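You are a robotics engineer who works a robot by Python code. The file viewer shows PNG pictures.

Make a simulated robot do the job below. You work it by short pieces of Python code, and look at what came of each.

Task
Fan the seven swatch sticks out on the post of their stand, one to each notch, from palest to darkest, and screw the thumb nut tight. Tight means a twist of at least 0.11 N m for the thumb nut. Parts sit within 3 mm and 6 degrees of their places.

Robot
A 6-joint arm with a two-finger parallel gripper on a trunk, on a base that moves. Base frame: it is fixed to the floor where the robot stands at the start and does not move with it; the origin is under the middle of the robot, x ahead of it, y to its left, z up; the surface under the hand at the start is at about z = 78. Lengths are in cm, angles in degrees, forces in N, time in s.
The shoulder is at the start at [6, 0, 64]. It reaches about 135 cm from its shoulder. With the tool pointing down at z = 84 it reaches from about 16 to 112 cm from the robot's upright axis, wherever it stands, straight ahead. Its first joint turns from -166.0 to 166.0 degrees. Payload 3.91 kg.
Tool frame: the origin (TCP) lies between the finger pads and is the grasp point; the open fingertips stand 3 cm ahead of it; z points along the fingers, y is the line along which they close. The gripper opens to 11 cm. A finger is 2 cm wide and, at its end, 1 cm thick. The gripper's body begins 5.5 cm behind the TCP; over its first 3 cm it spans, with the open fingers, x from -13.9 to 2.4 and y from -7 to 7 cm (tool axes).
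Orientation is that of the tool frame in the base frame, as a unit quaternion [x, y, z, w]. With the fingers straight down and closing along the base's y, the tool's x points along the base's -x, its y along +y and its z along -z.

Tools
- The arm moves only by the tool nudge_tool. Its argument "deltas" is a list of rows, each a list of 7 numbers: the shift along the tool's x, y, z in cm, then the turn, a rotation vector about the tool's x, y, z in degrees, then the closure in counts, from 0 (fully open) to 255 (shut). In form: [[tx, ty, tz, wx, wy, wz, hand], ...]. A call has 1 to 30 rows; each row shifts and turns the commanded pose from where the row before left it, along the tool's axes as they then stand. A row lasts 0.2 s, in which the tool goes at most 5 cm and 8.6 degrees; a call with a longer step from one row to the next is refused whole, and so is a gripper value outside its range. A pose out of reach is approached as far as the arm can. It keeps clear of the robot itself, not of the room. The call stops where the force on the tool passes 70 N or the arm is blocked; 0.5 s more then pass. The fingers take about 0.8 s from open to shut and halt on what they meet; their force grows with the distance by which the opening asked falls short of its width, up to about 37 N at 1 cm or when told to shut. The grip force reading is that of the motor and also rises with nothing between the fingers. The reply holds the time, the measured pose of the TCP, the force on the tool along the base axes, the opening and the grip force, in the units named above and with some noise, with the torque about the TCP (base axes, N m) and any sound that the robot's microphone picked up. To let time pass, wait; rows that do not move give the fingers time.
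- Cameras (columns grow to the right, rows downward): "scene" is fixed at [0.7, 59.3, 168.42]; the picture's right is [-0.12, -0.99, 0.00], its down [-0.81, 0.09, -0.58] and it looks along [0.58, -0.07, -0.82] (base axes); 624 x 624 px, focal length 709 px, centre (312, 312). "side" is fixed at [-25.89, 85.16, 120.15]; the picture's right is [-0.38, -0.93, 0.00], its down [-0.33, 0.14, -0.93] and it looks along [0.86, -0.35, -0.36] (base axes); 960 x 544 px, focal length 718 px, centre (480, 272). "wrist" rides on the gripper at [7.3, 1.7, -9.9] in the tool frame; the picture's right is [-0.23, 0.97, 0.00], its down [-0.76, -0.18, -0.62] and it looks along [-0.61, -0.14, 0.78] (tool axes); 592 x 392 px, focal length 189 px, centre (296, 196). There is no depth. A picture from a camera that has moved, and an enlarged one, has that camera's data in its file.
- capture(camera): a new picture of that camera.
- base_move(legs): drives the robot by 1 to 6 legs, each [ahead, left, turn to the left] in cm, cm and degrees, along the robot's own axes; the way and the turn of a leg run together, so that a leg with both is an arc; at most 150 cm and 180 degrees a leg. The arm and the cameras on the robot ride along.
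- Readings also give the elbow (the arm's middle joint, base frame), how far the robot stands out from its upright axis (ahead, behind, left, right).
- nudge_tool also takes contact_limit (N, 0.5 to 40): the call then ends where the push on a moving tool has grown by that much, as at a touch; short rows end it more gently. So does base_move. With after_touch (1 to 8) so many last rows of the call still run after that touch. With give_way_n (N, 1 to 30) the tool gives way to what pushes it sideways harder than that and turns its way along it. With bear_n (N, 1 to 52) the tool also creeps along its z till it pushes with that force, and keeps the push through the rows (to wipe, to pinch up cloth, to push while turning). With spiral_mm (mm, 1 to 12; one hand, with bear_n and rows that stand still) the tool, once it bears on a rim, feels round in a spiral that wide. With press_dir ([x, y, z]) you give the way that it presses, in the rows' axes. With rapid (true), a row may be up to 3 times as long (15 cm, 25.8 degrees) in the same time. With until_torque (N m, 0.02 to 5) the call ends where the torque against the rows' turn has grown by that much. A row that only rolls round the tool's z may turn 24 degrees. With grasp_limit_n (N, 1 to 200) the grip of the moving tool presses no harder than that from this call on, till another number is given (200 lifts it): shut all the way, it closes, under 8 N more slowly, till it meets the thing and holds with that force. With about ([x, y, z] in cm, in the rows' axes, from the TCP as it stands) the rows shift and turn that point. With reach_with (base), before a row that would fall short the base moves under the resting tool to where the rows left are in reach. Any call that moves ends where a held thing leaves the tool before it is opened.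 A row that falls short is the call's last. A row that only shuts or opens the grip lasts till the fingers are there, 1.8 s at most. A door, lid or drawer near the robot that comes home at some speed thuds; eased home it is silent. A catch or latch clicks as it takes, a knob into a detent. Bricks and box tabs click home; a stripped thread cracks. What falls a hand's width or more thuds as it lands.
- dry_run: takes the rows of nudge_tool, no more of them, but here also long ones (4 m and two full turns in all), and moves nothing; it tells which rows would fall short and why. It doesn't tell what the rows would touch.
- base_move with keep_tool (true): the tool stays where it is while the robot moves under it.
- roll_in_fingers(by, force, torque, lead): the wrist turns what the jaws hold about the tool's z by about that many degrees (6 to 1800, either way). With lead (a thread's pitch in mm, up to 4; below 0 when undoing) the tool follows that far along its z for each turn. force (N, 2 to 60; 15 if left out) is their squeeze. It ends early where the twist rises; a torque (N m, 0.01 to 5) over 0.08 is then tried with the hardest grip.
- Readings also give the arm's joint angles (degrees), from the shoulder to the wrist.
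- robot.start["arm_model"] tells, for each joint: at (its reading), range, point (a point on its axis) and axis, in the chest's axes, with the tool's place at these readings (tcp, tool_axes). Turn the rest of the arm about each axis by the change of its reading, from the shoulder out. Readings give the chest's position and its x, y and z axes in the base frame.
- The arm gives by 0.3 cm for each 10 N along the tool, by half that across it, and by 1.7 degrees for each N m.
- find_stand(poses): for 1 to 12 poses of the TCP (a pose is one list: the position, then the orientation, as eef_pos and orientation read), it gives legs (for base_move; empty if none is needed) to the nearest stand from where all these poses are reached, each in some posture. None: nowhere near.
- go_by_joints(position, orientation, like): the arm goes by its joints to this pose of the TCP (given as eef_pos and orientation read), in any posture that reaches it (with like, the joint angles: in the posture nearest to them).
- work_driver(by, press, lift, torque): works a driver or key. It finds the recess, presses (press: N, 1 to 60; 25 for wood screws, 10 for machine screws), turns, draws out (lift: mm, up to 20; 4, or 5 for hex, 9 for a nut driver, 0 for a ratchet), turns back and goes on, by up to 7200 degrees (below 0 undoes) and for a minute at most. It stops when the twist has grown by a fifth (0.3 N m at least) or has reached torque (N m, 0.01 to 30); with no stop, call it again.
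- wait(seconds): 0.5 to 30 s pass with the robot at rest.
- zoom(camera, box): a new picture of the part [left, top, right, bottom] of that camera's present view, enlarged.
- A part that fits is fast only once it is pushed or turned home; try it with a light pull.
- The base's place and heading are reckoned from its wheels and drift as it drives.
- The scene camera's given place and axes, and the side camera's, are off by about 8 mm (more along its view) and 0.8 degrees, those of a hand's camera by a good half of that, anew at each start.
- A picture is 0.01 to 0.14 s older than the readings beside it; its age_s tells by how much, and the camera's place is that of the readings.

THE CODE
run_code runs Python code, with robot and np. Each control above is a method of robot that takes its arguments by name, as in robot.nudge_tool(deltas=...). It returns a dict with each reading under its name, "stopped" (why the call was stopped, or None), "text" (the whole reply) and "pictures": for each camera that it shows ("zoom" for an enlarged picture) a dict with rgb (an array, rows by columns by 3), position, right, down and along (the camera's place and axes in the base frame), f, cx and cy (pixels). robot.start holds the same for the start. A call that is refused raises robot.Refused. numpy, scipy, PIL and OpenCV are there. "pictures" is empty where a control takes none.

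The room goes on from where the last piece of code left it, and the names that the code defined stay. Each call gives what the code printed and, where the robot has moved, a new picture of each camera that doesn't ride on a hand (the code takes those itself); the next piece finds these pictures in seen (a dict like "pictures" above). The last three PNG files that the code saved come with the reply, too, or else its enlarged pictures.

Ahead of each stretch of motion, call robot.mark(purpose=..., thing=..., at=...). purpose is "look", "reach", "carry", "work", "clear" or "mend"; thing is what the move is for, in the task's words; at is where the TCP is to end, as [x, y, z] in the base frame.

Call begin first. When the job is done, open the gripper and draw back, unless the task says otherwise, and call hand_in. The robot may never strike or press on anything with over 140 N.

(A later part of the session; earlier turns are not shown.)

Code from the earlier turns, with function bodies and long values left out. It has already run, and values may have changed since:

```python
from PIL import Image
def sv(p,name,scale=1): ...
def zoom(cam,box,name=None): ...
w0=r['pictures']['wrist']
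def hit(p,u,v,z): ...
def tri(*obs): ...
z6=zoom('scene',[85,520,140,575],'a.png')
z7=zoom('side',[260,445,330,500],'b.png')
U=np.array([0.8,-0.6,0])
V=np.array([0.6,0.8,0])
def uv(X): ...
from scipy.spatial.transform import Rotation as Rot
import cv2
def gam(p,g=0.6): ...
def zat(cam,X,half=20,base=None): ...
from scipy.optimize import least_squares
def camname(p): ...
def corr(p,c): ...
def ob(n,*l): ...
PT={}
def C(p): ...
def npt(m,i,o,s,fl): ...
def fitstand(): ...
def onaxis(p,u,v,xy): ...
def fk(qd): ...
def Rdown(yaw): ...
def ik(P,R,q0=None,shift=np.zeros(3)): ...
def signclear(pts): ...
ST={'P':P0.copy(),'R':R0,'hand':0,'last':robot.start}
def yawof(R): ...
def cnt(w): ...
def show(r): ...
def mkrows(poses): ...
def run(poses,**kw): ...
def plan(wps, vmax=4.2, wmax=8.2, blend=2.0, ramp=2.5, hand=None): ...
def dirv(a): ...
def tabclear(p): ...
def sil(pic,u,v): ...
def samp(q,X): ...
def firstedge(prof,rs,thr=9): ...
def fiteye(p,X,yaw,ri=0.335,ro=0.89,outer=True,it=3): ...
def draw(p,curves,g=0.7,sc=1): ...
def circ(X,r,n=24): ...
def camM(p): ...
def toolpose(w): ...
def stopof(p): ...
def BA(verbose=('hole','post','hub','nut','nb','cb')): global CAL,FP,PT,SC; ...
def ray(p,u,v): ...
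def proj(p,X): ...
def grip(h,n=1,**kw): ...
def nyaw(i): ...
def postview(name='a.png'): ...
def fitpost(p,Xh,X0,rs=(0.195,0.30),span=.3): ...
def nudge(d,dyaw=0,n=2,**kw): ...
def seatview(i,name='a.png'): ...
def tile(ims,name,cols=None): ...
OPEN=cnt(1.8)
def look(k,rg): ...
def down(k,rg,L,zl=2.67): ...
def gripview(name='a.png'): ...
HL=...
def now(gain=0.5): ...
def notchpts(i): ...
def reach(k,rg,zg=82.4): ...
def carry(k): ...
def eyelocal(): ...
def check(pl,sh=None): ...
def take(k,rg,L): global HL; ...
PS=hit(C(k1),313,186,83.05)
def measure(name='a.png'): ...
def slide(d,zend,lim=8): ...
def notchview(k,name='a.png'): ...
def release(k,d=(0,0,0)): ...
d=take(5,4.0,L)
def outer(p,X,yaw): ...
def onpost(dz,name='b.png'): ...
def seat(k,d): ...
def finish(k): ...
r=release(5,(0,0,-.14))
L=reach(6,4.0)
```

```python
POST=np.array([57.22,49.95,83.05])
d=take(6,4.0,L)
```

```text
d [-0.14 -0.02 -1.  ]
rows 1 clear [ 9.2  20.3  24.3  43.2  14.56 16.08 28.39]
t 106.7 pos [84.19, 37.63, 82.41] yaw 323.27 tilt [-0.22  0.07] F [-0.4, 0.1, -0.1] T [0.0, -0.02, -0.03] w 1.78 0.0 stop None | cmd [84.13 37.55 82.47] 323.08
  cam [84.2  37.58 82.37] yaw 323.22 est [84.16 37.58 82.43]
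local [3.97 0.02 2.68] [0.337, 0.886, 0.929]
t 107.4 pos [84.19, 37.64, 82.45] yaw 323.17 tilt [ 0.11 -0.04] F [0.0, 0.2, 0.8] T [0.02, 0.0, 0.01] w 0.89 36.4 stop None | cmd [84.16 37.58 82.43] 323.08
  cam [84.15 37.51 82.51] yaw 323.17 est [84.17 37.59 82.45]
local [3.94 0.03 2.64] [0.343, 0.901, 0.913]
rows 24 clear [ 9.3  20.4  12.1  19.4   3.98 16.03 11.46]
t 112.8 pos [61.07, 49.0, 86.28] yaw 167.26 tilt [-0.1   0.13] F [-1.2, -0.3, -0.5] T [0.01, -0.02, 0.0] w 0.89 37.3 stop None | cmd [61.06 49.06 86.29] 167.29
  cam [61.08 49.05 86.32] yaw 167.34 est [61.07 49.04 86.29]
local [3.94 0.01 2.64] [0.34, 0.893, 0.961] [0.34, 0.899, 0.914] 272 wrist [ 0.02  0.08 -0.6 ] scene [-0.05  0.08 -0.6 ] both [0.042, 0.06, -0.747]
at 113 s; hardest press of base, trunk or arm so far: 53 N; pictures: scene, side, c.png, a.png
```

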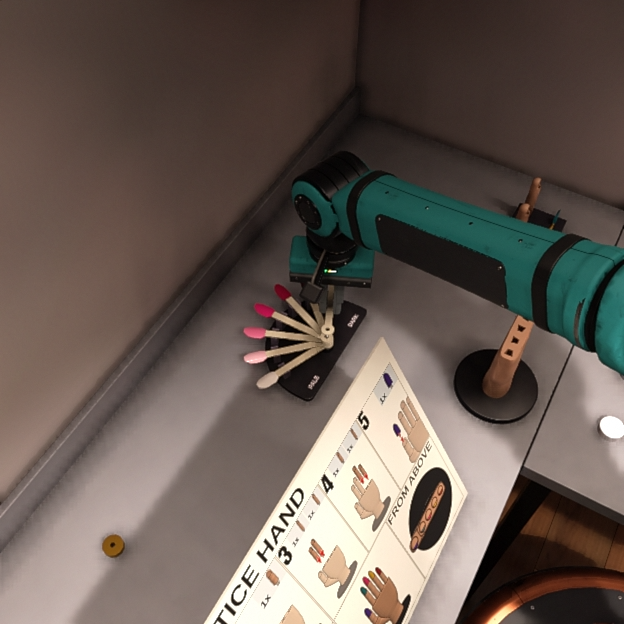

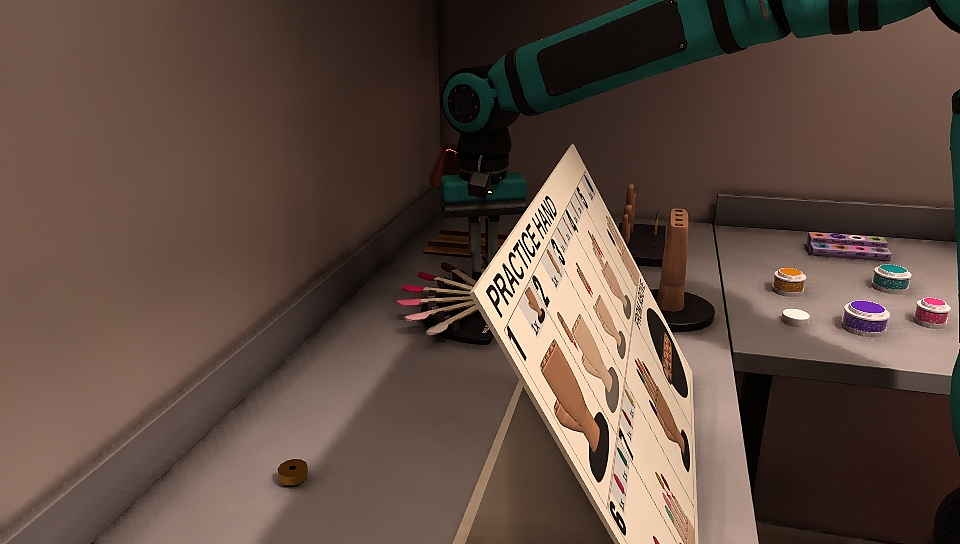

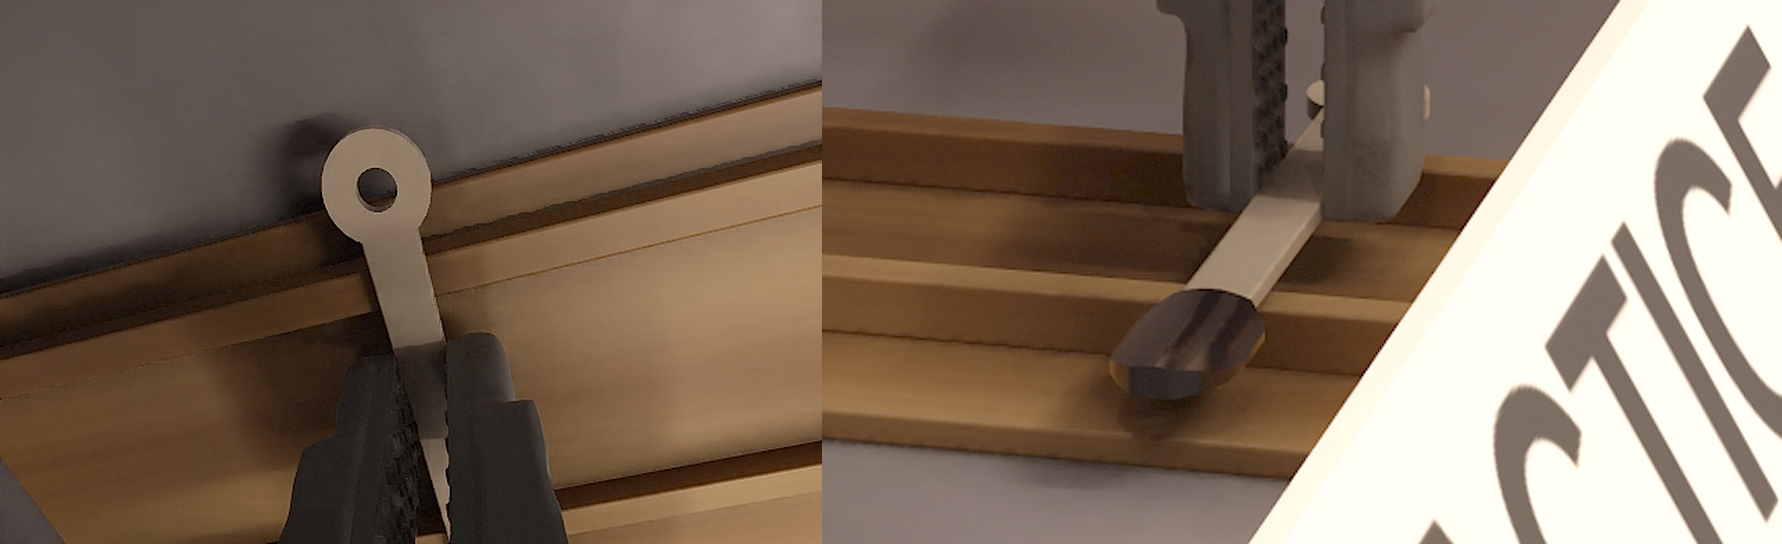

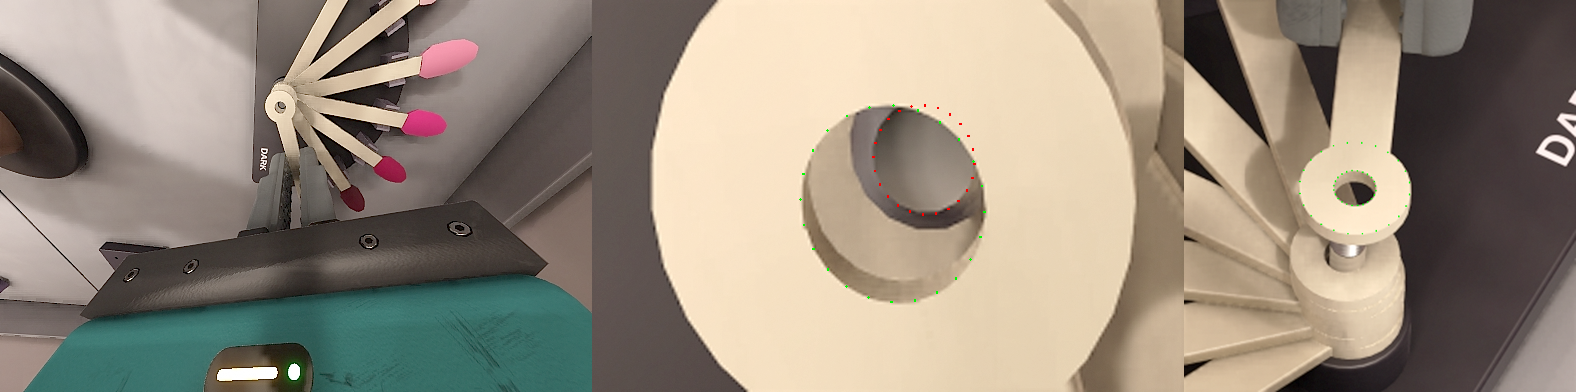

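```python
P=ST['P']+[0.01,0.06,0]
r=run([(P-[0,0,z],ST['R'],255) for z in np.r_[.02,np.linspace(.14,1.0,7),1.06]],contact_limit=5)
d=onpost(.4)
assert not r['stopped'] and np.hypot(*d[:2])<.11 and d[2]>.1,d
dn=ST['P'][2]-(79.99+.311*6+3.0+.06)
P=ST['P']+[d[0]-.01,d[1],0]
r=run([(P-[0,0,z],ST['R'],255) for z in np.r_[0.02,np.linspace(.1,dn,int(np.ceil(dn/.1)))]],contact_limit=6)
now();_=seatview(6);notchview(6,'c.png');d=onpost(.75)
```

```text
t 115.0 pos [61.03, 49.1, 85.26] yaw 167.26 tilt [-0.09  0.24] F [-0.8, 0.4, 0.7] T [-0.01, 0.0, 0.03] w 0.89 37.0 stop None | cmd [61.08 49.1  85.23] 167.29
  cam [61.02 49.16 85.23] yaw 167.26 est [61.05 49.11 85.24]
eye local [3.94 0.01 2.64] 0.8929595683122089 wrist [ 0.01 -0.02  0.4 ] scene [-0.   -0.04  0.4 ] 0.8944419549036722 both [0.02, -0.033, 0.366]
t 116.1 pos [61.08, 49.08, 85.05] yaw 167.26 tilt [-0.09  0.24] F [1.2, 0.8, 1.6] T [0.02, -0.07, 0.01] w 0.89 36.5 stop None | cmd [61.06 49.08 84.92] 167.29
  cam [61.01 49.13 85.02] yaw 167.17 est [61.06 49.09 84.98]
eye local [3.94 0.01 2.64] 0.8912587191409217 wrist [-0.07  0.02  0.75] scene [-0.14  0.    0.75] 0.8873523903379082 both [-0.043, -0.012, 0.596]
at 116 s; hardest press of base, trunk or arm so far: 53 N; pictures: scene, side, a.png, c.png, b.png
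```

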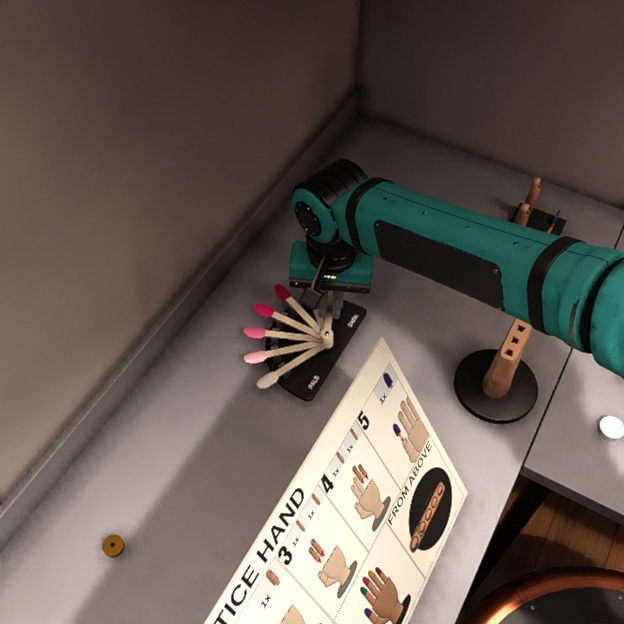

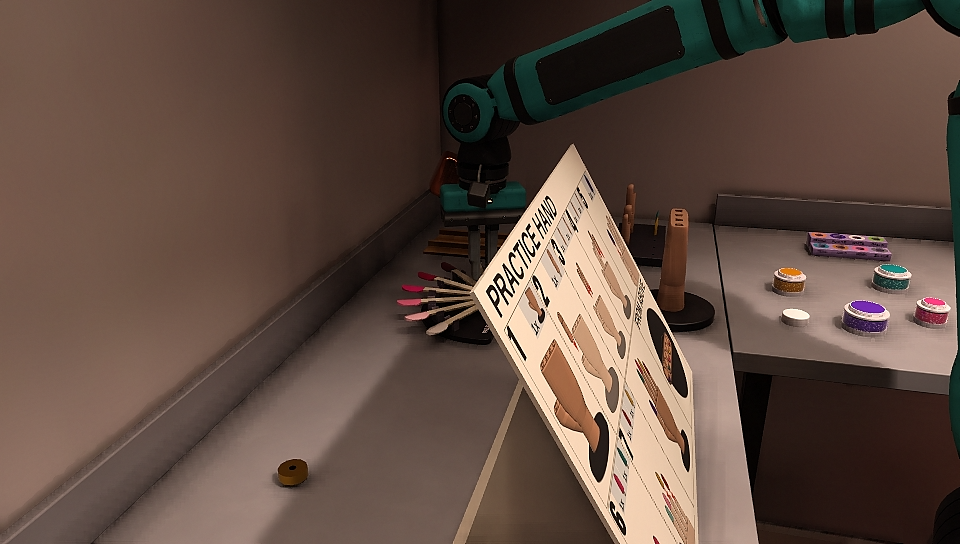

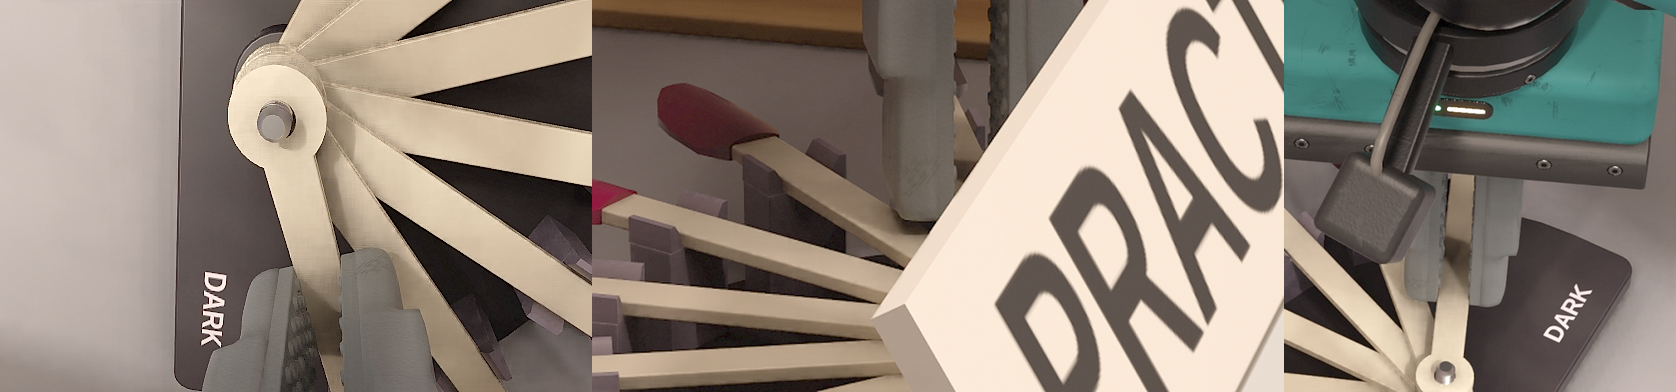

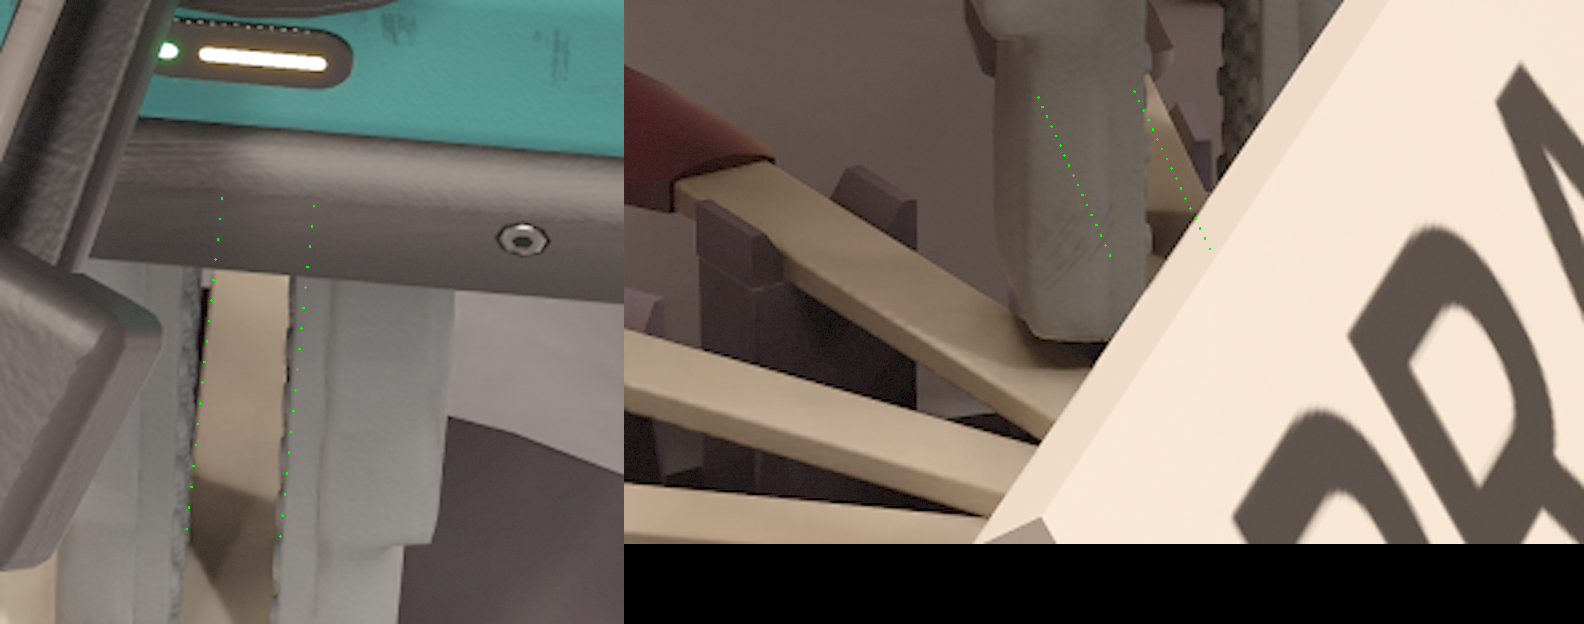

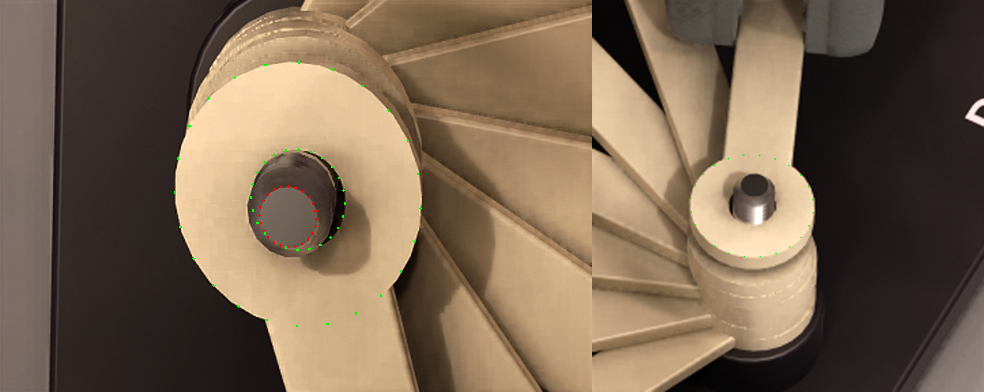

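```python
P=ST['P']+[-.01,0,0];R=Rdown(yawof(ST['R'])+.35)
r=run([(P-[0,0,z],R,255) for z in (.02,.08,.14)],contact_limit=6)
d=onpost(.7);notchview(6)
```

```text
t 117.2 pos [60.99, 49.23, 84.8] yaw 167.60 tilt [-0.1   0.13] F [-0.5, 0.5, 0.0] T [0.01, 0.01, 0.03] w 0.89 37.3 stop None | cmd [61.05 49.09 84.84] 167.64
  cam [60.96 49.14 84.72] yaw 167.80 est [61.01 49.14 84.8 ]
eye local [3.94 0.01 2.64] 0.8909836728391901 wrist [ 0.08 -0.01  0.7 ] scene [ 0.16 -0.01  0.7 ] 0.8837862701062968 both [0.047, 0.011, 0.866]
at 117 s; hardest press of base, trunk or arm so far: 53 N; pictures: scene, side, b.png, a.png
```

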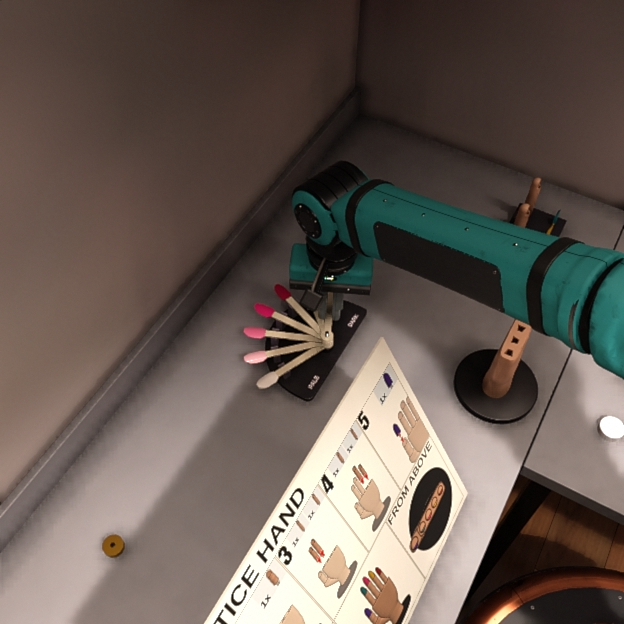

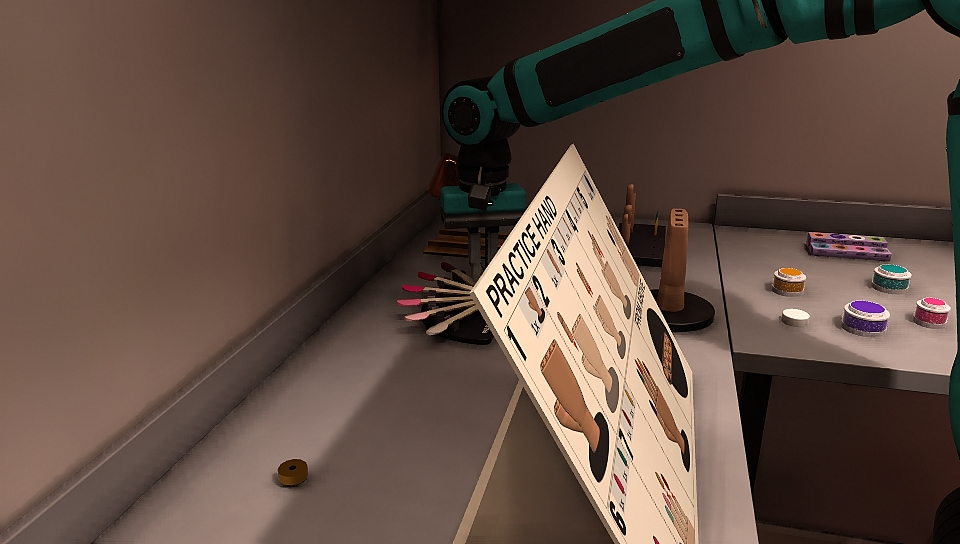

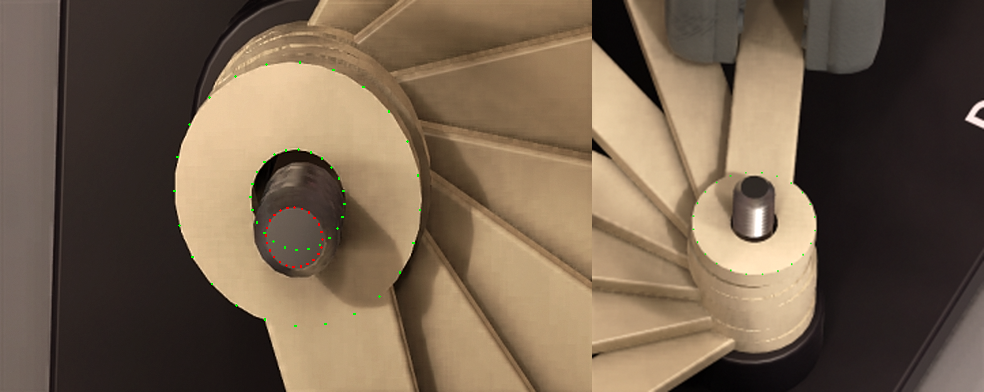

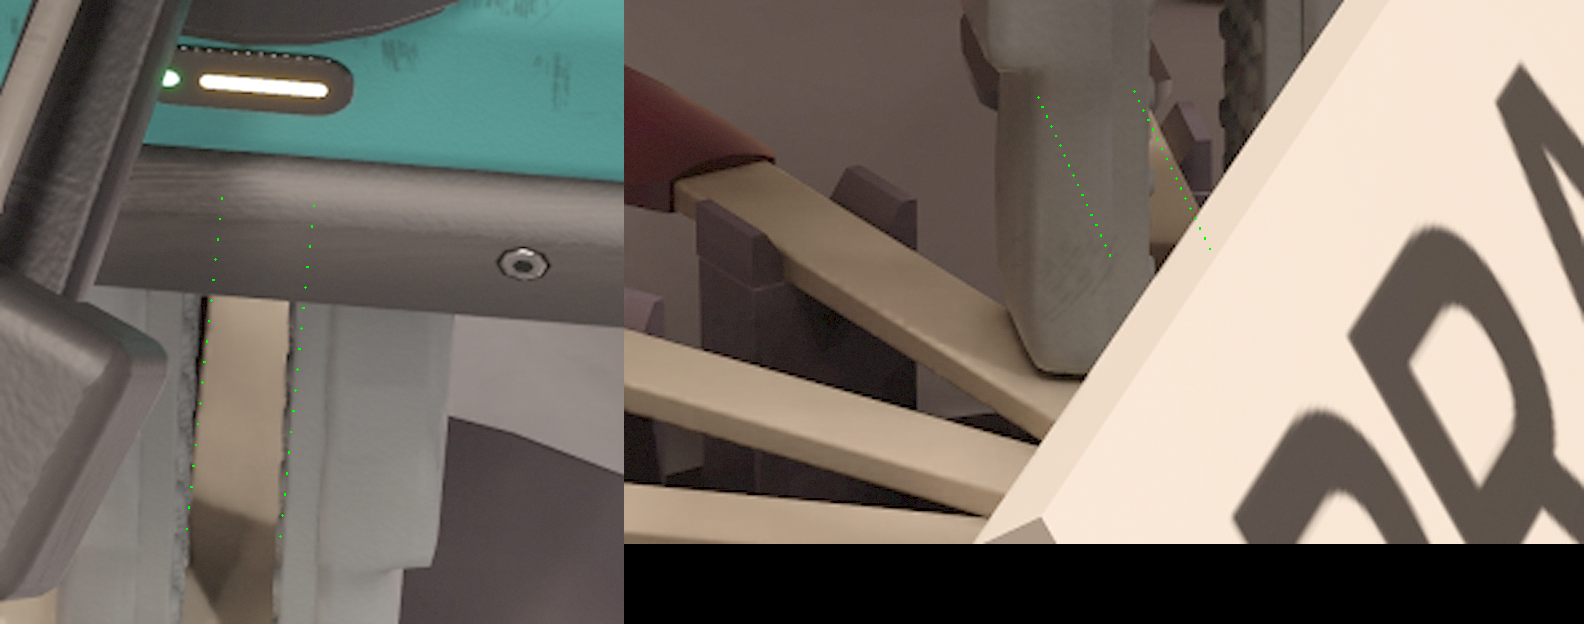

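```python
r=release(6);now()
N=PT['nut'].copy()
for p_,vs in ((z6,[(287,170),(351,162),(405,185),(436,236),(435,299),(401,358),(343,398),(278,407),(223,382),(192,330),(195,267),(228,209)]),(z7,[(472,137),(543,143),(592,170),(606,213),(441,316),(366,309),(317,281),(307,237),(336,191),(397,155)])):
    Q=np.array([hit(C(p_),*v,N[2]) for v in vs])-N
    print(np.hypot(Q[:,0],Q[:,1]),np.degrees(np.arctan2(Q[:,1],Q[:,0]))%30)
top=hit(C(z7),441,316,N[2]);print('wheel bottom',onaxis(z7,450,399,top[:2]),N)
print('hole',np.linalg.norm(hit(C(z6),284,286,N[2])-hit(C(z6),345,280,N[2])))
print('strut',uv(hit(C(w0),391.5,67,78.04)),uv(hit(C(w0),297,12,78.04)))
for y in (135,150,165): check([(np.array([N[0],N[1],81.45]),Rdown(y),0)]) if y<160 else None
```

```text
t 117.8 pos [61.03, 49.22, 84.77] yaw 167.71 tilt [-0.1   0.13] F [0.3, 0.1, -0.9] T [0.01, -0.04, -0.01] w 1.79 0.1 stop None | cmd [61.01 49.14 84.8 ] 167.64
  cam [61.05 49.07 84.71] yaw 167.80 est [61.03 49.15 84.77]
[1.34 1.34 1.36 1.36 1.36 1.35 1.34 1.35 1.35 1.35 1.35 1.35] [14.99 14.86 15.52 15.36 15.7  15.94 15.38 15.4  15.53 15.13 15.51 16.09]
[1.35 1.35 1.35 1.36 1.35 1.33 1.35 1.34 1.34 1.34] [14.9  14.85 15.02 14.81 15.78 14.86 15.18 15.02 15.02 14.9 ]
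wheel bottom [30.13 80.64 78.44] [31.43 80.3  79.35]
hole 0.6603736765625544
strut [ 5.31 66.88 78.04] [ 5.42 48.09 78.04]
rows 1 clear [15.1  22.1   6.4  21.    8.25 13.5  19.49]
rows 1 clear [15.1  22.1   6.4  21.    5.49 13.5  22.12]
at 118 s; hardest press of base, trunk or arm so far: 53 N; pictures: scene, side
```

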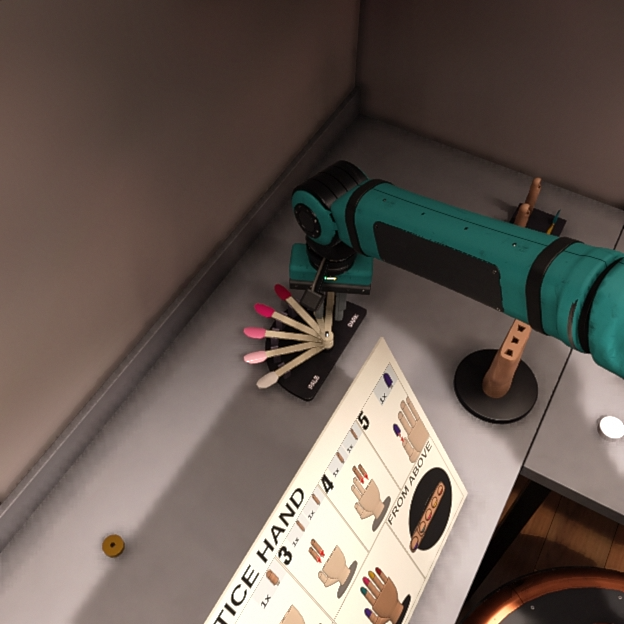

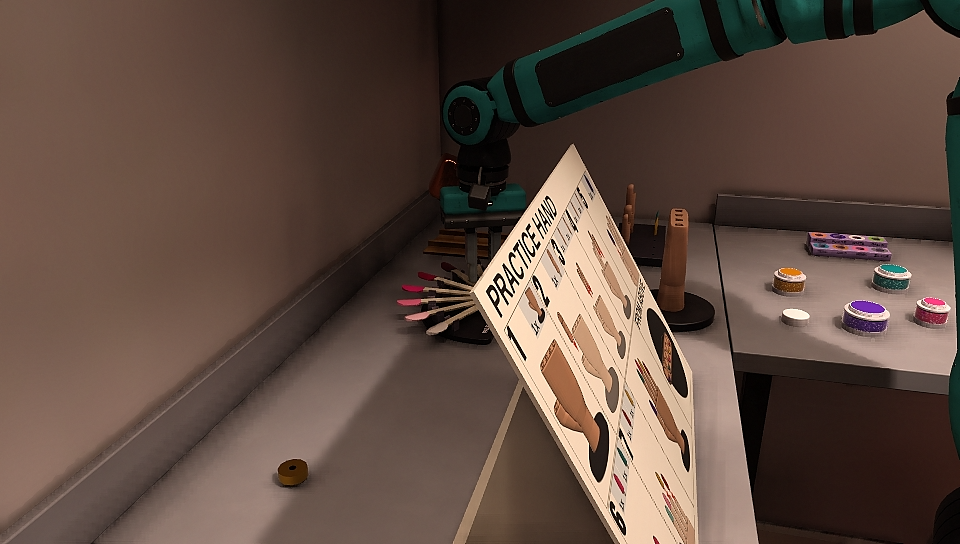

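```python
P1=ST['P'];YN=150.3;WN=cnt(4.0)
M=(P1+N)/2
pl=plan([[P1[0],P1[1],89.5,167,OPEN],[M[0],M[1],92,158,WN],[N[0]+.8,N[1]-.8,88,YN],[N[0],N[1],83.6,YN]],blend=3.5,vmax=3.6,ramp=3)
check(pl)
robot.mark(purpose='reach',thing='thumb nut',at=[float(N[0]),float(N[1]),81.5])
r=run(pl);P,R=now()
def nutfit(p,X,ang=15.3):
    q=C(p);X=X.copy()
    X,_,inf=fiteye(p,X,0,ri=.33,ro=1.0,outer=False);return X,inf
def nutview(Xw,Xf,name='a.png'):
    a=zat('wrist',Xw,34,C(ST['w']));b=zat('scene',Xf,24);c=zat('side',Xf,24)
    return a,b,c
a,b,c=nutview(N,N)
X,inf=nutfit(a,N);print(X,inf,R.inv().apply(X-P))
tile([draw(a,[(circ(X,inf[0]),'lime'),(circ(X,1.35),'lime')],.6),Image.fromarray(gam(b,.6)).resize((392,392)),Image.fromarray(gam(c,.6)).resize((692,392))],'a.png')
sv({'rgb':gam(zoom('scene',[235,255,385,405]),.7)},'b.png');print(r['text'])
```

```text
rows 17 clear [13.   22.4   7.6  15.8   5.41 13.5  10.91]
t 121.7 pos [31.59, 80.28, 83.49] yaw 150.09 tilt [0.28 0.16] F [0.0, 0.1, -0.3] T [-0.03, -0.01, -0.03] w 4.0 0.1 stop None | cmd [31.43 80.3  83.6 ] 150.30
  cam [31.57 80.29 83.58] yaw 150.28 est [31.51 80.29 83.56]
[31.14 80.33 79.35] [0.33 1.   0.68] [ 0.4  -0.2   4.22]
t: 121.7
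eef_pos: [31.59, 80.28, 83.49]
orientation: [0.258, 0.966, 0.002, 0.002]
force: [0.0, 0.1, -0.3]
torque: [-0.03, -0.01, -0.03]
gripper_width: 4.0
grip_force: 0.1
joint angles: [-70.2, 15.0, 0.0, 96.4, -0.1, 68.2, 100.1]
elbow: [13.83, 30.12, 120.0]
joints allow a turn about the tool's z of: [70.0, -270.0]
robot x, y, heading: [0.95, 11.65, -0.3]
stands out: [46.1, 30.5, 76.2, 30.5]
chest position: [6.86, 12.02, 63.85]
chest axes: [[1.0, 0.0013, -0.0021], [-0.0013, 1.0, -0.0031], [0.0021, 0.0031, 1.0]]
hardest press of base, trunk or arm so far: 53 N
stops so far: 1
at 122 s; hardest press of base, trunk or arm so far: 53 N; pictures: scene, side, a.png, b.png
```

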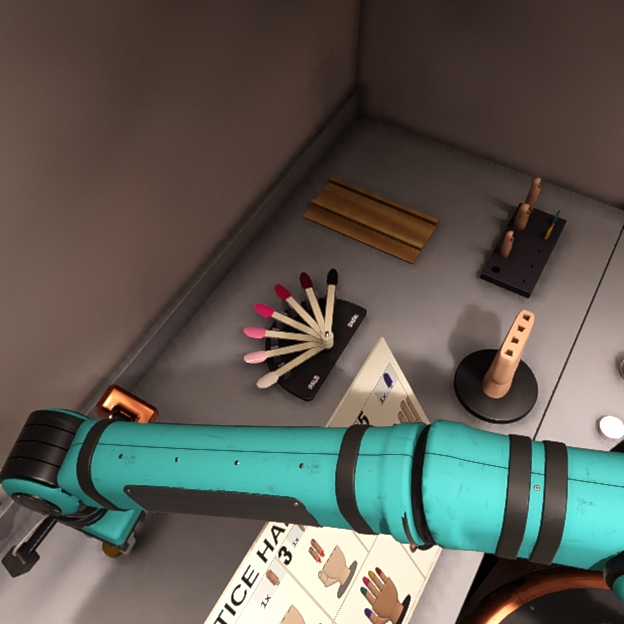

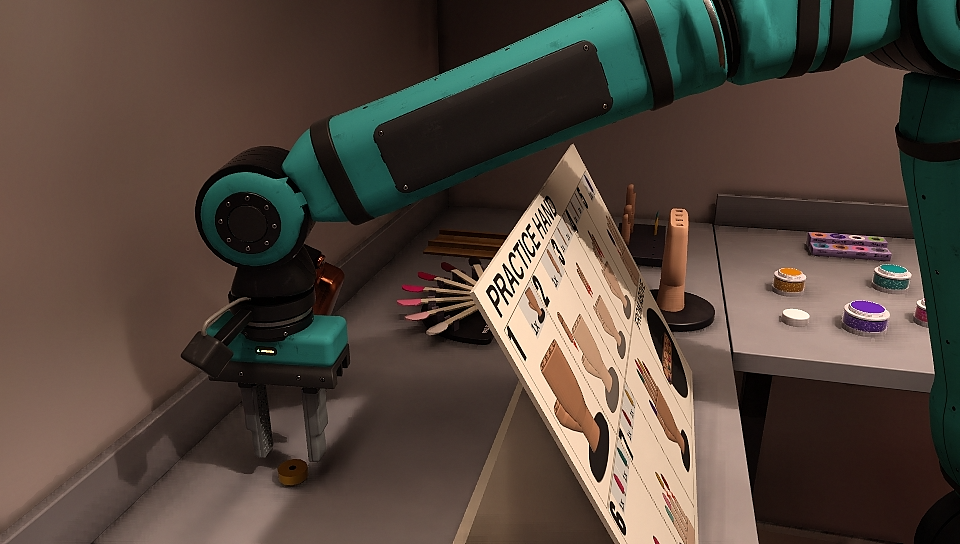

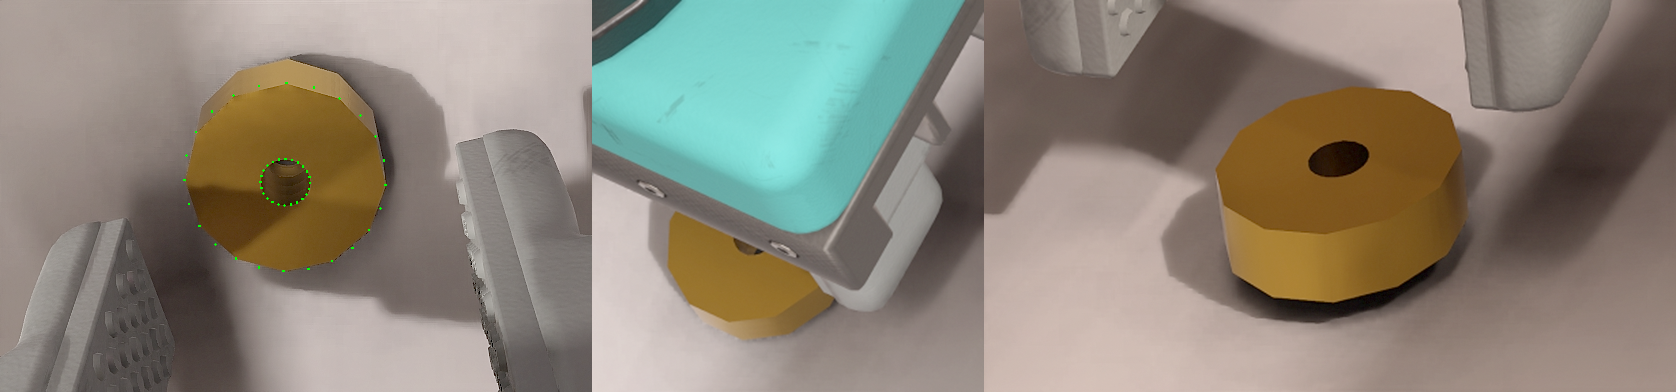

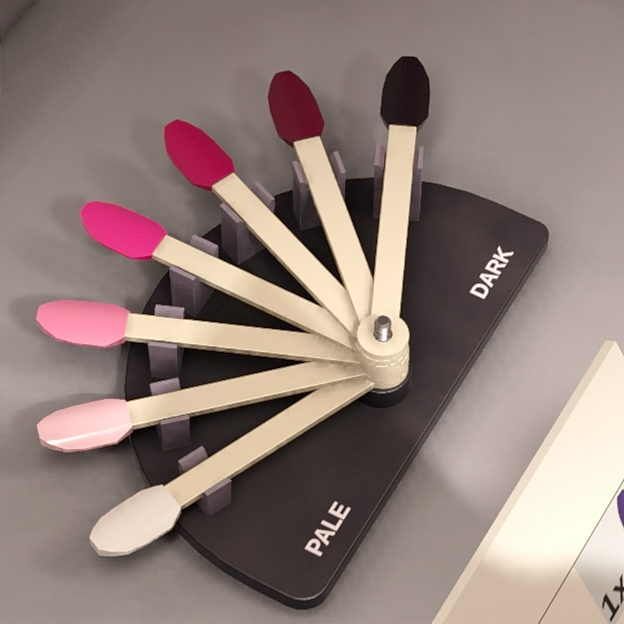

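```python
def poly(X,ang,r=1.35,n=5):
    Vx=np.array([X+r*dirv(ang+30*i) for i in range(13)]);return np.concatenate([np.linspace(Vx[i],Vx[i+1],n,endpoint=False) for i in range(12)])
def fitnut(p,X,ang,span=.25,free_r=True,r0=1.35):
    q=C(p);qq=dict(q);qq['rgb']=cv2.GaussianBlur(p['rgb'].astype(float)**.6,(0,0),1.0)
    tt=np.linspace(-.85,.85,7)
    def score(m):
        c=np.array([m[0],m[1],X[2]]);an=np.radians(m[2]+15+30*np.arange(12));n=np.stack([np.cos(an),np.sin(an),0*an],1);t=np.stack([-np.sin(an),np.cos(an),0*an],1);r=m[3] if free_r else r0
        Pm=(c+n[:,None]*r*np.cos(np.pi/12)+t[:,None]*tt[None,:,None]*r*np.sin(np.pi/12)).reshape(-1,3);Nn=np.repeat(n,7,0)
        ring=np.array([dirv(a) for a in range(0,360,12)]);Pm=np.r_[Pm,c+ring*.335*r/1.35];Nn=np.r_[Nn,ring]
        d=np.linalg.norm(samp(qq,Pm+Nn*.015)-samp(qq,Pm-Nn*.015),axis=-1);return -np.nansum(np.sqrt(d))
    g=np.arange(-span,span+.001,.035)
    best=min(([X[0]+i,X[1]+j,ang+k,r0] for i in g for j in g for k in (-10,0,10)),key=score)
    from scipy.optimize import minimize
    s=minimize(score,best,method='Nelder-Mead',options={'initial_simplex':np.r_[[best],np.array(best)+np.diag([.02,.02,3,.015])],'xatol':1e-4,'fatol':1e-3})
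    return np.array([s.x[0],s.x[1],X[2]]),s.x[2],(s.x[3] if free_r else r0),-s.fun
Xn,an,rn,sc=fitnut(a,X,15.3);print(Xn,an,rn,sc,R.inv().apply(Xn-P))
print('scene',fitnut(z6,N,15.3,.1),'side',fitnut(z7,N,15.3,.1))
q=C(c)
s=least_squares(lambda m:np.r_[(proj(q,P+m+R.apply([[.96,2.07,3],[.96,-2.07,3]]))-[[186,103],[678,150]]).ravel(),m*5],[0,0,0]);print('tool offset in side cam',s.x,s.fun)
qq=dict(q);qq['position']=q['position']-s.x
Xt,e_=tri((qq,*proj(q,fitnut(c,N,15.3,.1)[0])),(C(a),*proj(C(a),Xn)));print(Xt,e_,R.inv().apply(Xt-P))
draw(a,[(poly(Xn,an,rn),'lime')],.6,2).save('a.png')
```

```text
[31.14 80.34 79.35] 15.222526560702054 1.3484951732056263 222.6899006727493 [ 0.4  -0.2   4.22]
scene (array([31.44, 80.31, 79.35]), np.float64(15.313589160242245), np.float64(1.3466233239653262), np.float64(281.0680767246525)) side (array([31.43, 80.3 , 79.35]), np.float64(15.107577317380677), np.float64(1.3491356256800042), np.float64(343.14952700763484))
tool offset in side cam [ 0.62 -0.1  -0.17] [-2.37  3.14  2.38 -3.1   3.09 -0.5  -0.83]
[31.15 80.35 79.29] [0.03, 0.03] [ 0.39 -0.18  4.29]
at 122 s; hardest press of base, trunk or arm so far: 53 N; pictures: a.png
```

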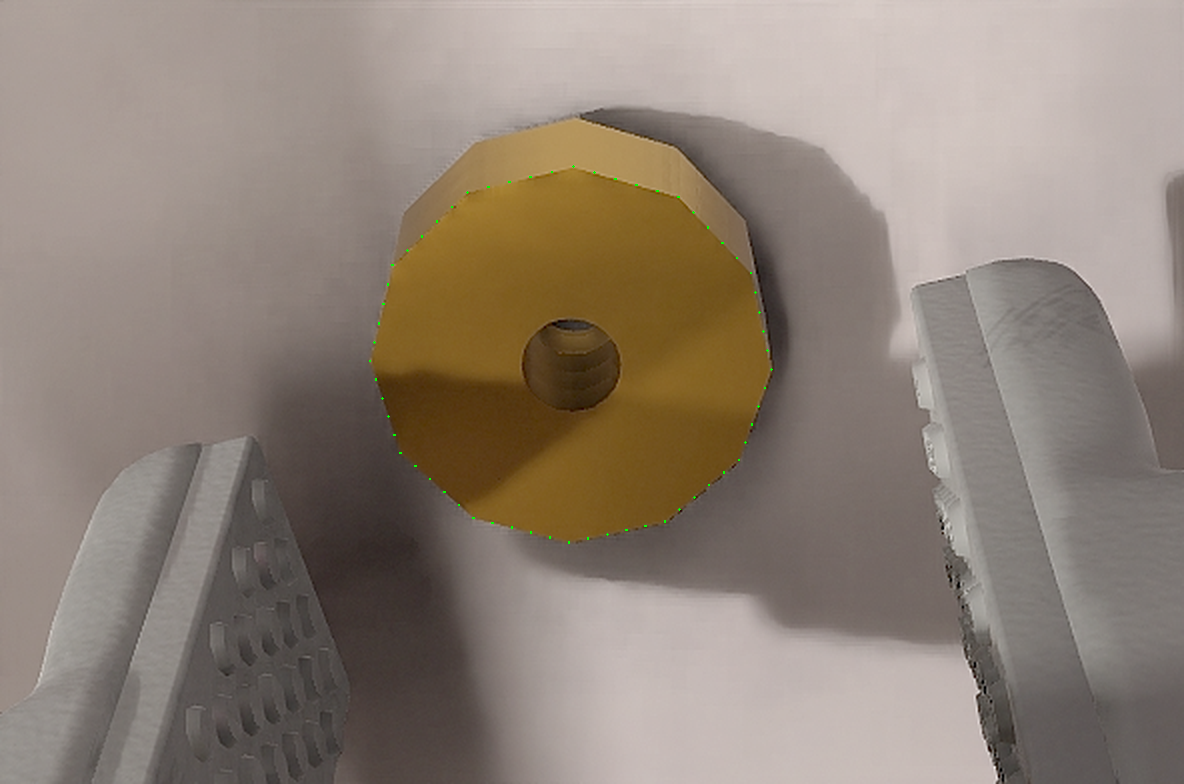

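```python
ST['R']=Rot.from_quat([R.as_quat(),Rot.from_quat(r['orientation']).as_quat(),ST['R'].as_quat()]).mean()
Gn=ST['P']+ST['R'].apply([0.40,-0.19,4.26])-Rdown(YN).apply([0,.015,2.17]);P1=ST['P'].copy();dv=Gn-P1
pl=[(P1+dv*[a_,a_,b_],Rdown(YN),WN) for a_,b_ in ((.4,.1),(.8,.28),(1,.5),(1,.72),(1,.9),(1,1))]
check(pl[-1:]);r=run(pl,contact_limit=6);P,R=now()
def nutlook(name='a.png',zl=2.17):
    P,R=now();Xg=P+R.apply([0,0,zl]);a,b,c=nutview(Xg,Xg)
    Xn,an,rn,sc=fitnut(a,Xg,yawof(R)+15);o=C(a)['position'];X2=o+(Xn-o)*1.351/rn
    print('nut local',R.inv().apply(Xn-P),np.round(R.inv().apply(X2-P),3).tolist(),(an-yawof(R))%30,rn,round(sc))
    tile([draw(a,[(poly(Xn,an,rn),'lime')],.6),Image.fromarray(gam(b,.6)).resize((392,392)),Image.fromarray(gam(c,.6)).resize((692,392))],name)
    return R.inv().apply(X2-P)
NL=nutlook()
```

```text
rows 1 clear [15.1  22.2   6.4  20.8   5.61 13.7  21.91]
t 123.3 pos [31.14, 80.3, 81.42] yaw 150.09 tilt [0.17 0.19] F [0.1, -0.6, 0.1] T [0.05, 0.01, 0.01] w 4.0 0.1 stop None | cmd [31.07 80.32 81.47] 150.30
  cam [31.03 80.26 81.53] yaw 150.30 est [31.08 80.3  81.47]
nut local [0.02 0.11 2.17] [-0.026, 0.101, 2.256] 15.006054312332822 1.341145087802049 248
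at 123 s; hardest press of base, trunk or arm so far: 53 N; pictures: scene, side, a.png
```

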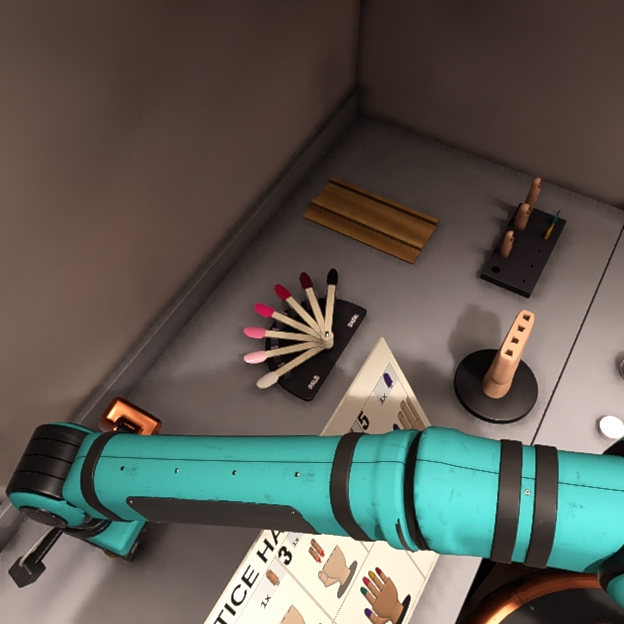

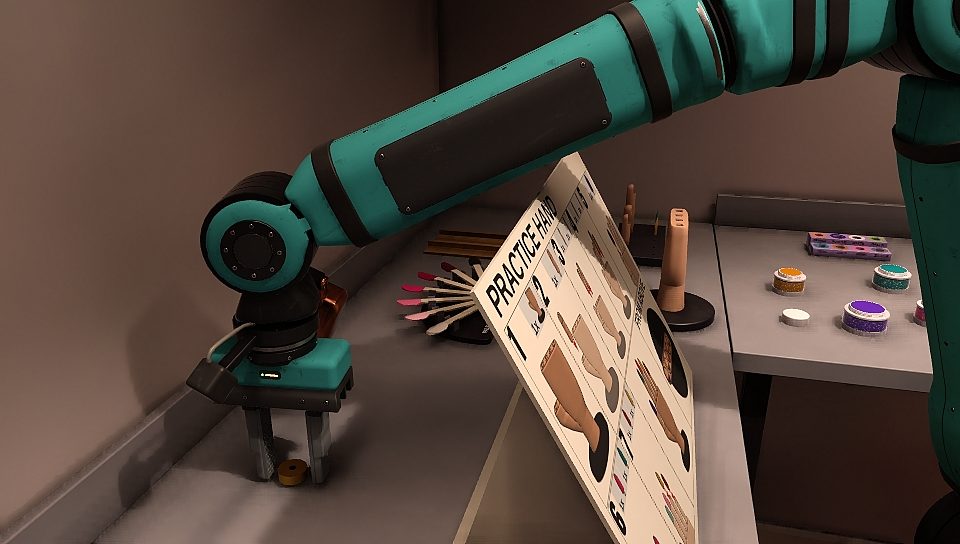

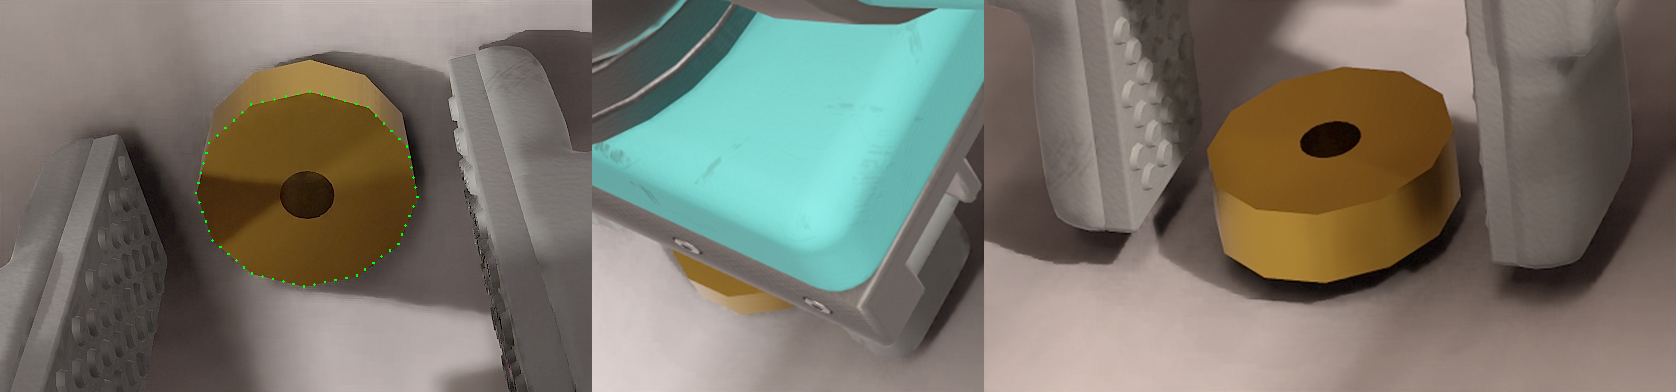

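```python
r=grip(255,grasp_limit_n=22);NL=nutlook('b.png',2.24)
assert 2.3<r['gripper_width']<2.8
YP=213;P1=ST['P'].copy();Tg=np.array([57.21,49.95,89.2]);M=(P1+Tg)/2;M=M-V*max(0,M@V-77.5);A=P1-V*.3;B=Tg-U*1.2+V*.3
pl=plan([[A[0],A[1],87.5,YN],[M[0],M[1],93,178],[B[0],B[1],91.5,YP-2],[*Tg,YP]],blend=3.5,vmax=3.4,ramp=3)
check(pl)
robot.mark(purpose='carry',thing='thumb nut',at=[57.21,49.95,86.45])
r=run(pl);NL=nutlook('a.png',2.24)
P,R=now();wp=zat('wrist',POST+[0,0,1.5],38,C(ST['w']));sp=zat('scene',PS+[0,0,1.5],24)
tile([Image.fromarray(gam(wp,.8)).resize((942,624),Image.LANCZOS),gam(sp,.8)],'c.png')
```

```text
t 124.4 pos [31.16, 80.28, 81.4] yaw 150.20 tilt [-0.11  0.03] F [-0.2, 0.4, -0.9] T [-0.01, -0.01, 0.03] w 2.53 22.5 stop None | cmd [31.08 80.3  81.47] 150.30
  cam [31.05 80.24 81.51] yaw 150.31 est [31.1  80.28 81.46]
nut local [-0.08 -0.01  2.24] [-0.062, -0.01, 2.216] 15.196017376854286 1.3537868561807143 221
rows 17 clear [13.4  22.2   6.6  13.6   5.13 13.74  4.67]
t 128.4 pos [57.28, 50.17, 89.34] yaw 212.88 tilt [-0.14  0.08] F [0.0, -0.2, -0.3] T [0.02, 0.0, 0.02] w 2.53 22.4 stop None | cmd [57.21 49.95 89.2 ] 213.00
  cam [57.13 50.09 89.35] yaw 212.90 est [57.22 50.04 89.27]
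nut local [-0.08 -0.01  2.24] [-0.073, -0.01, 2.223] 14.046952061144992 1.3529090982612915 233
at 128 s; hardest press of base, trunk or arm so far: 53 N; pictures: scene, side, b.png, a.png, c.png
```

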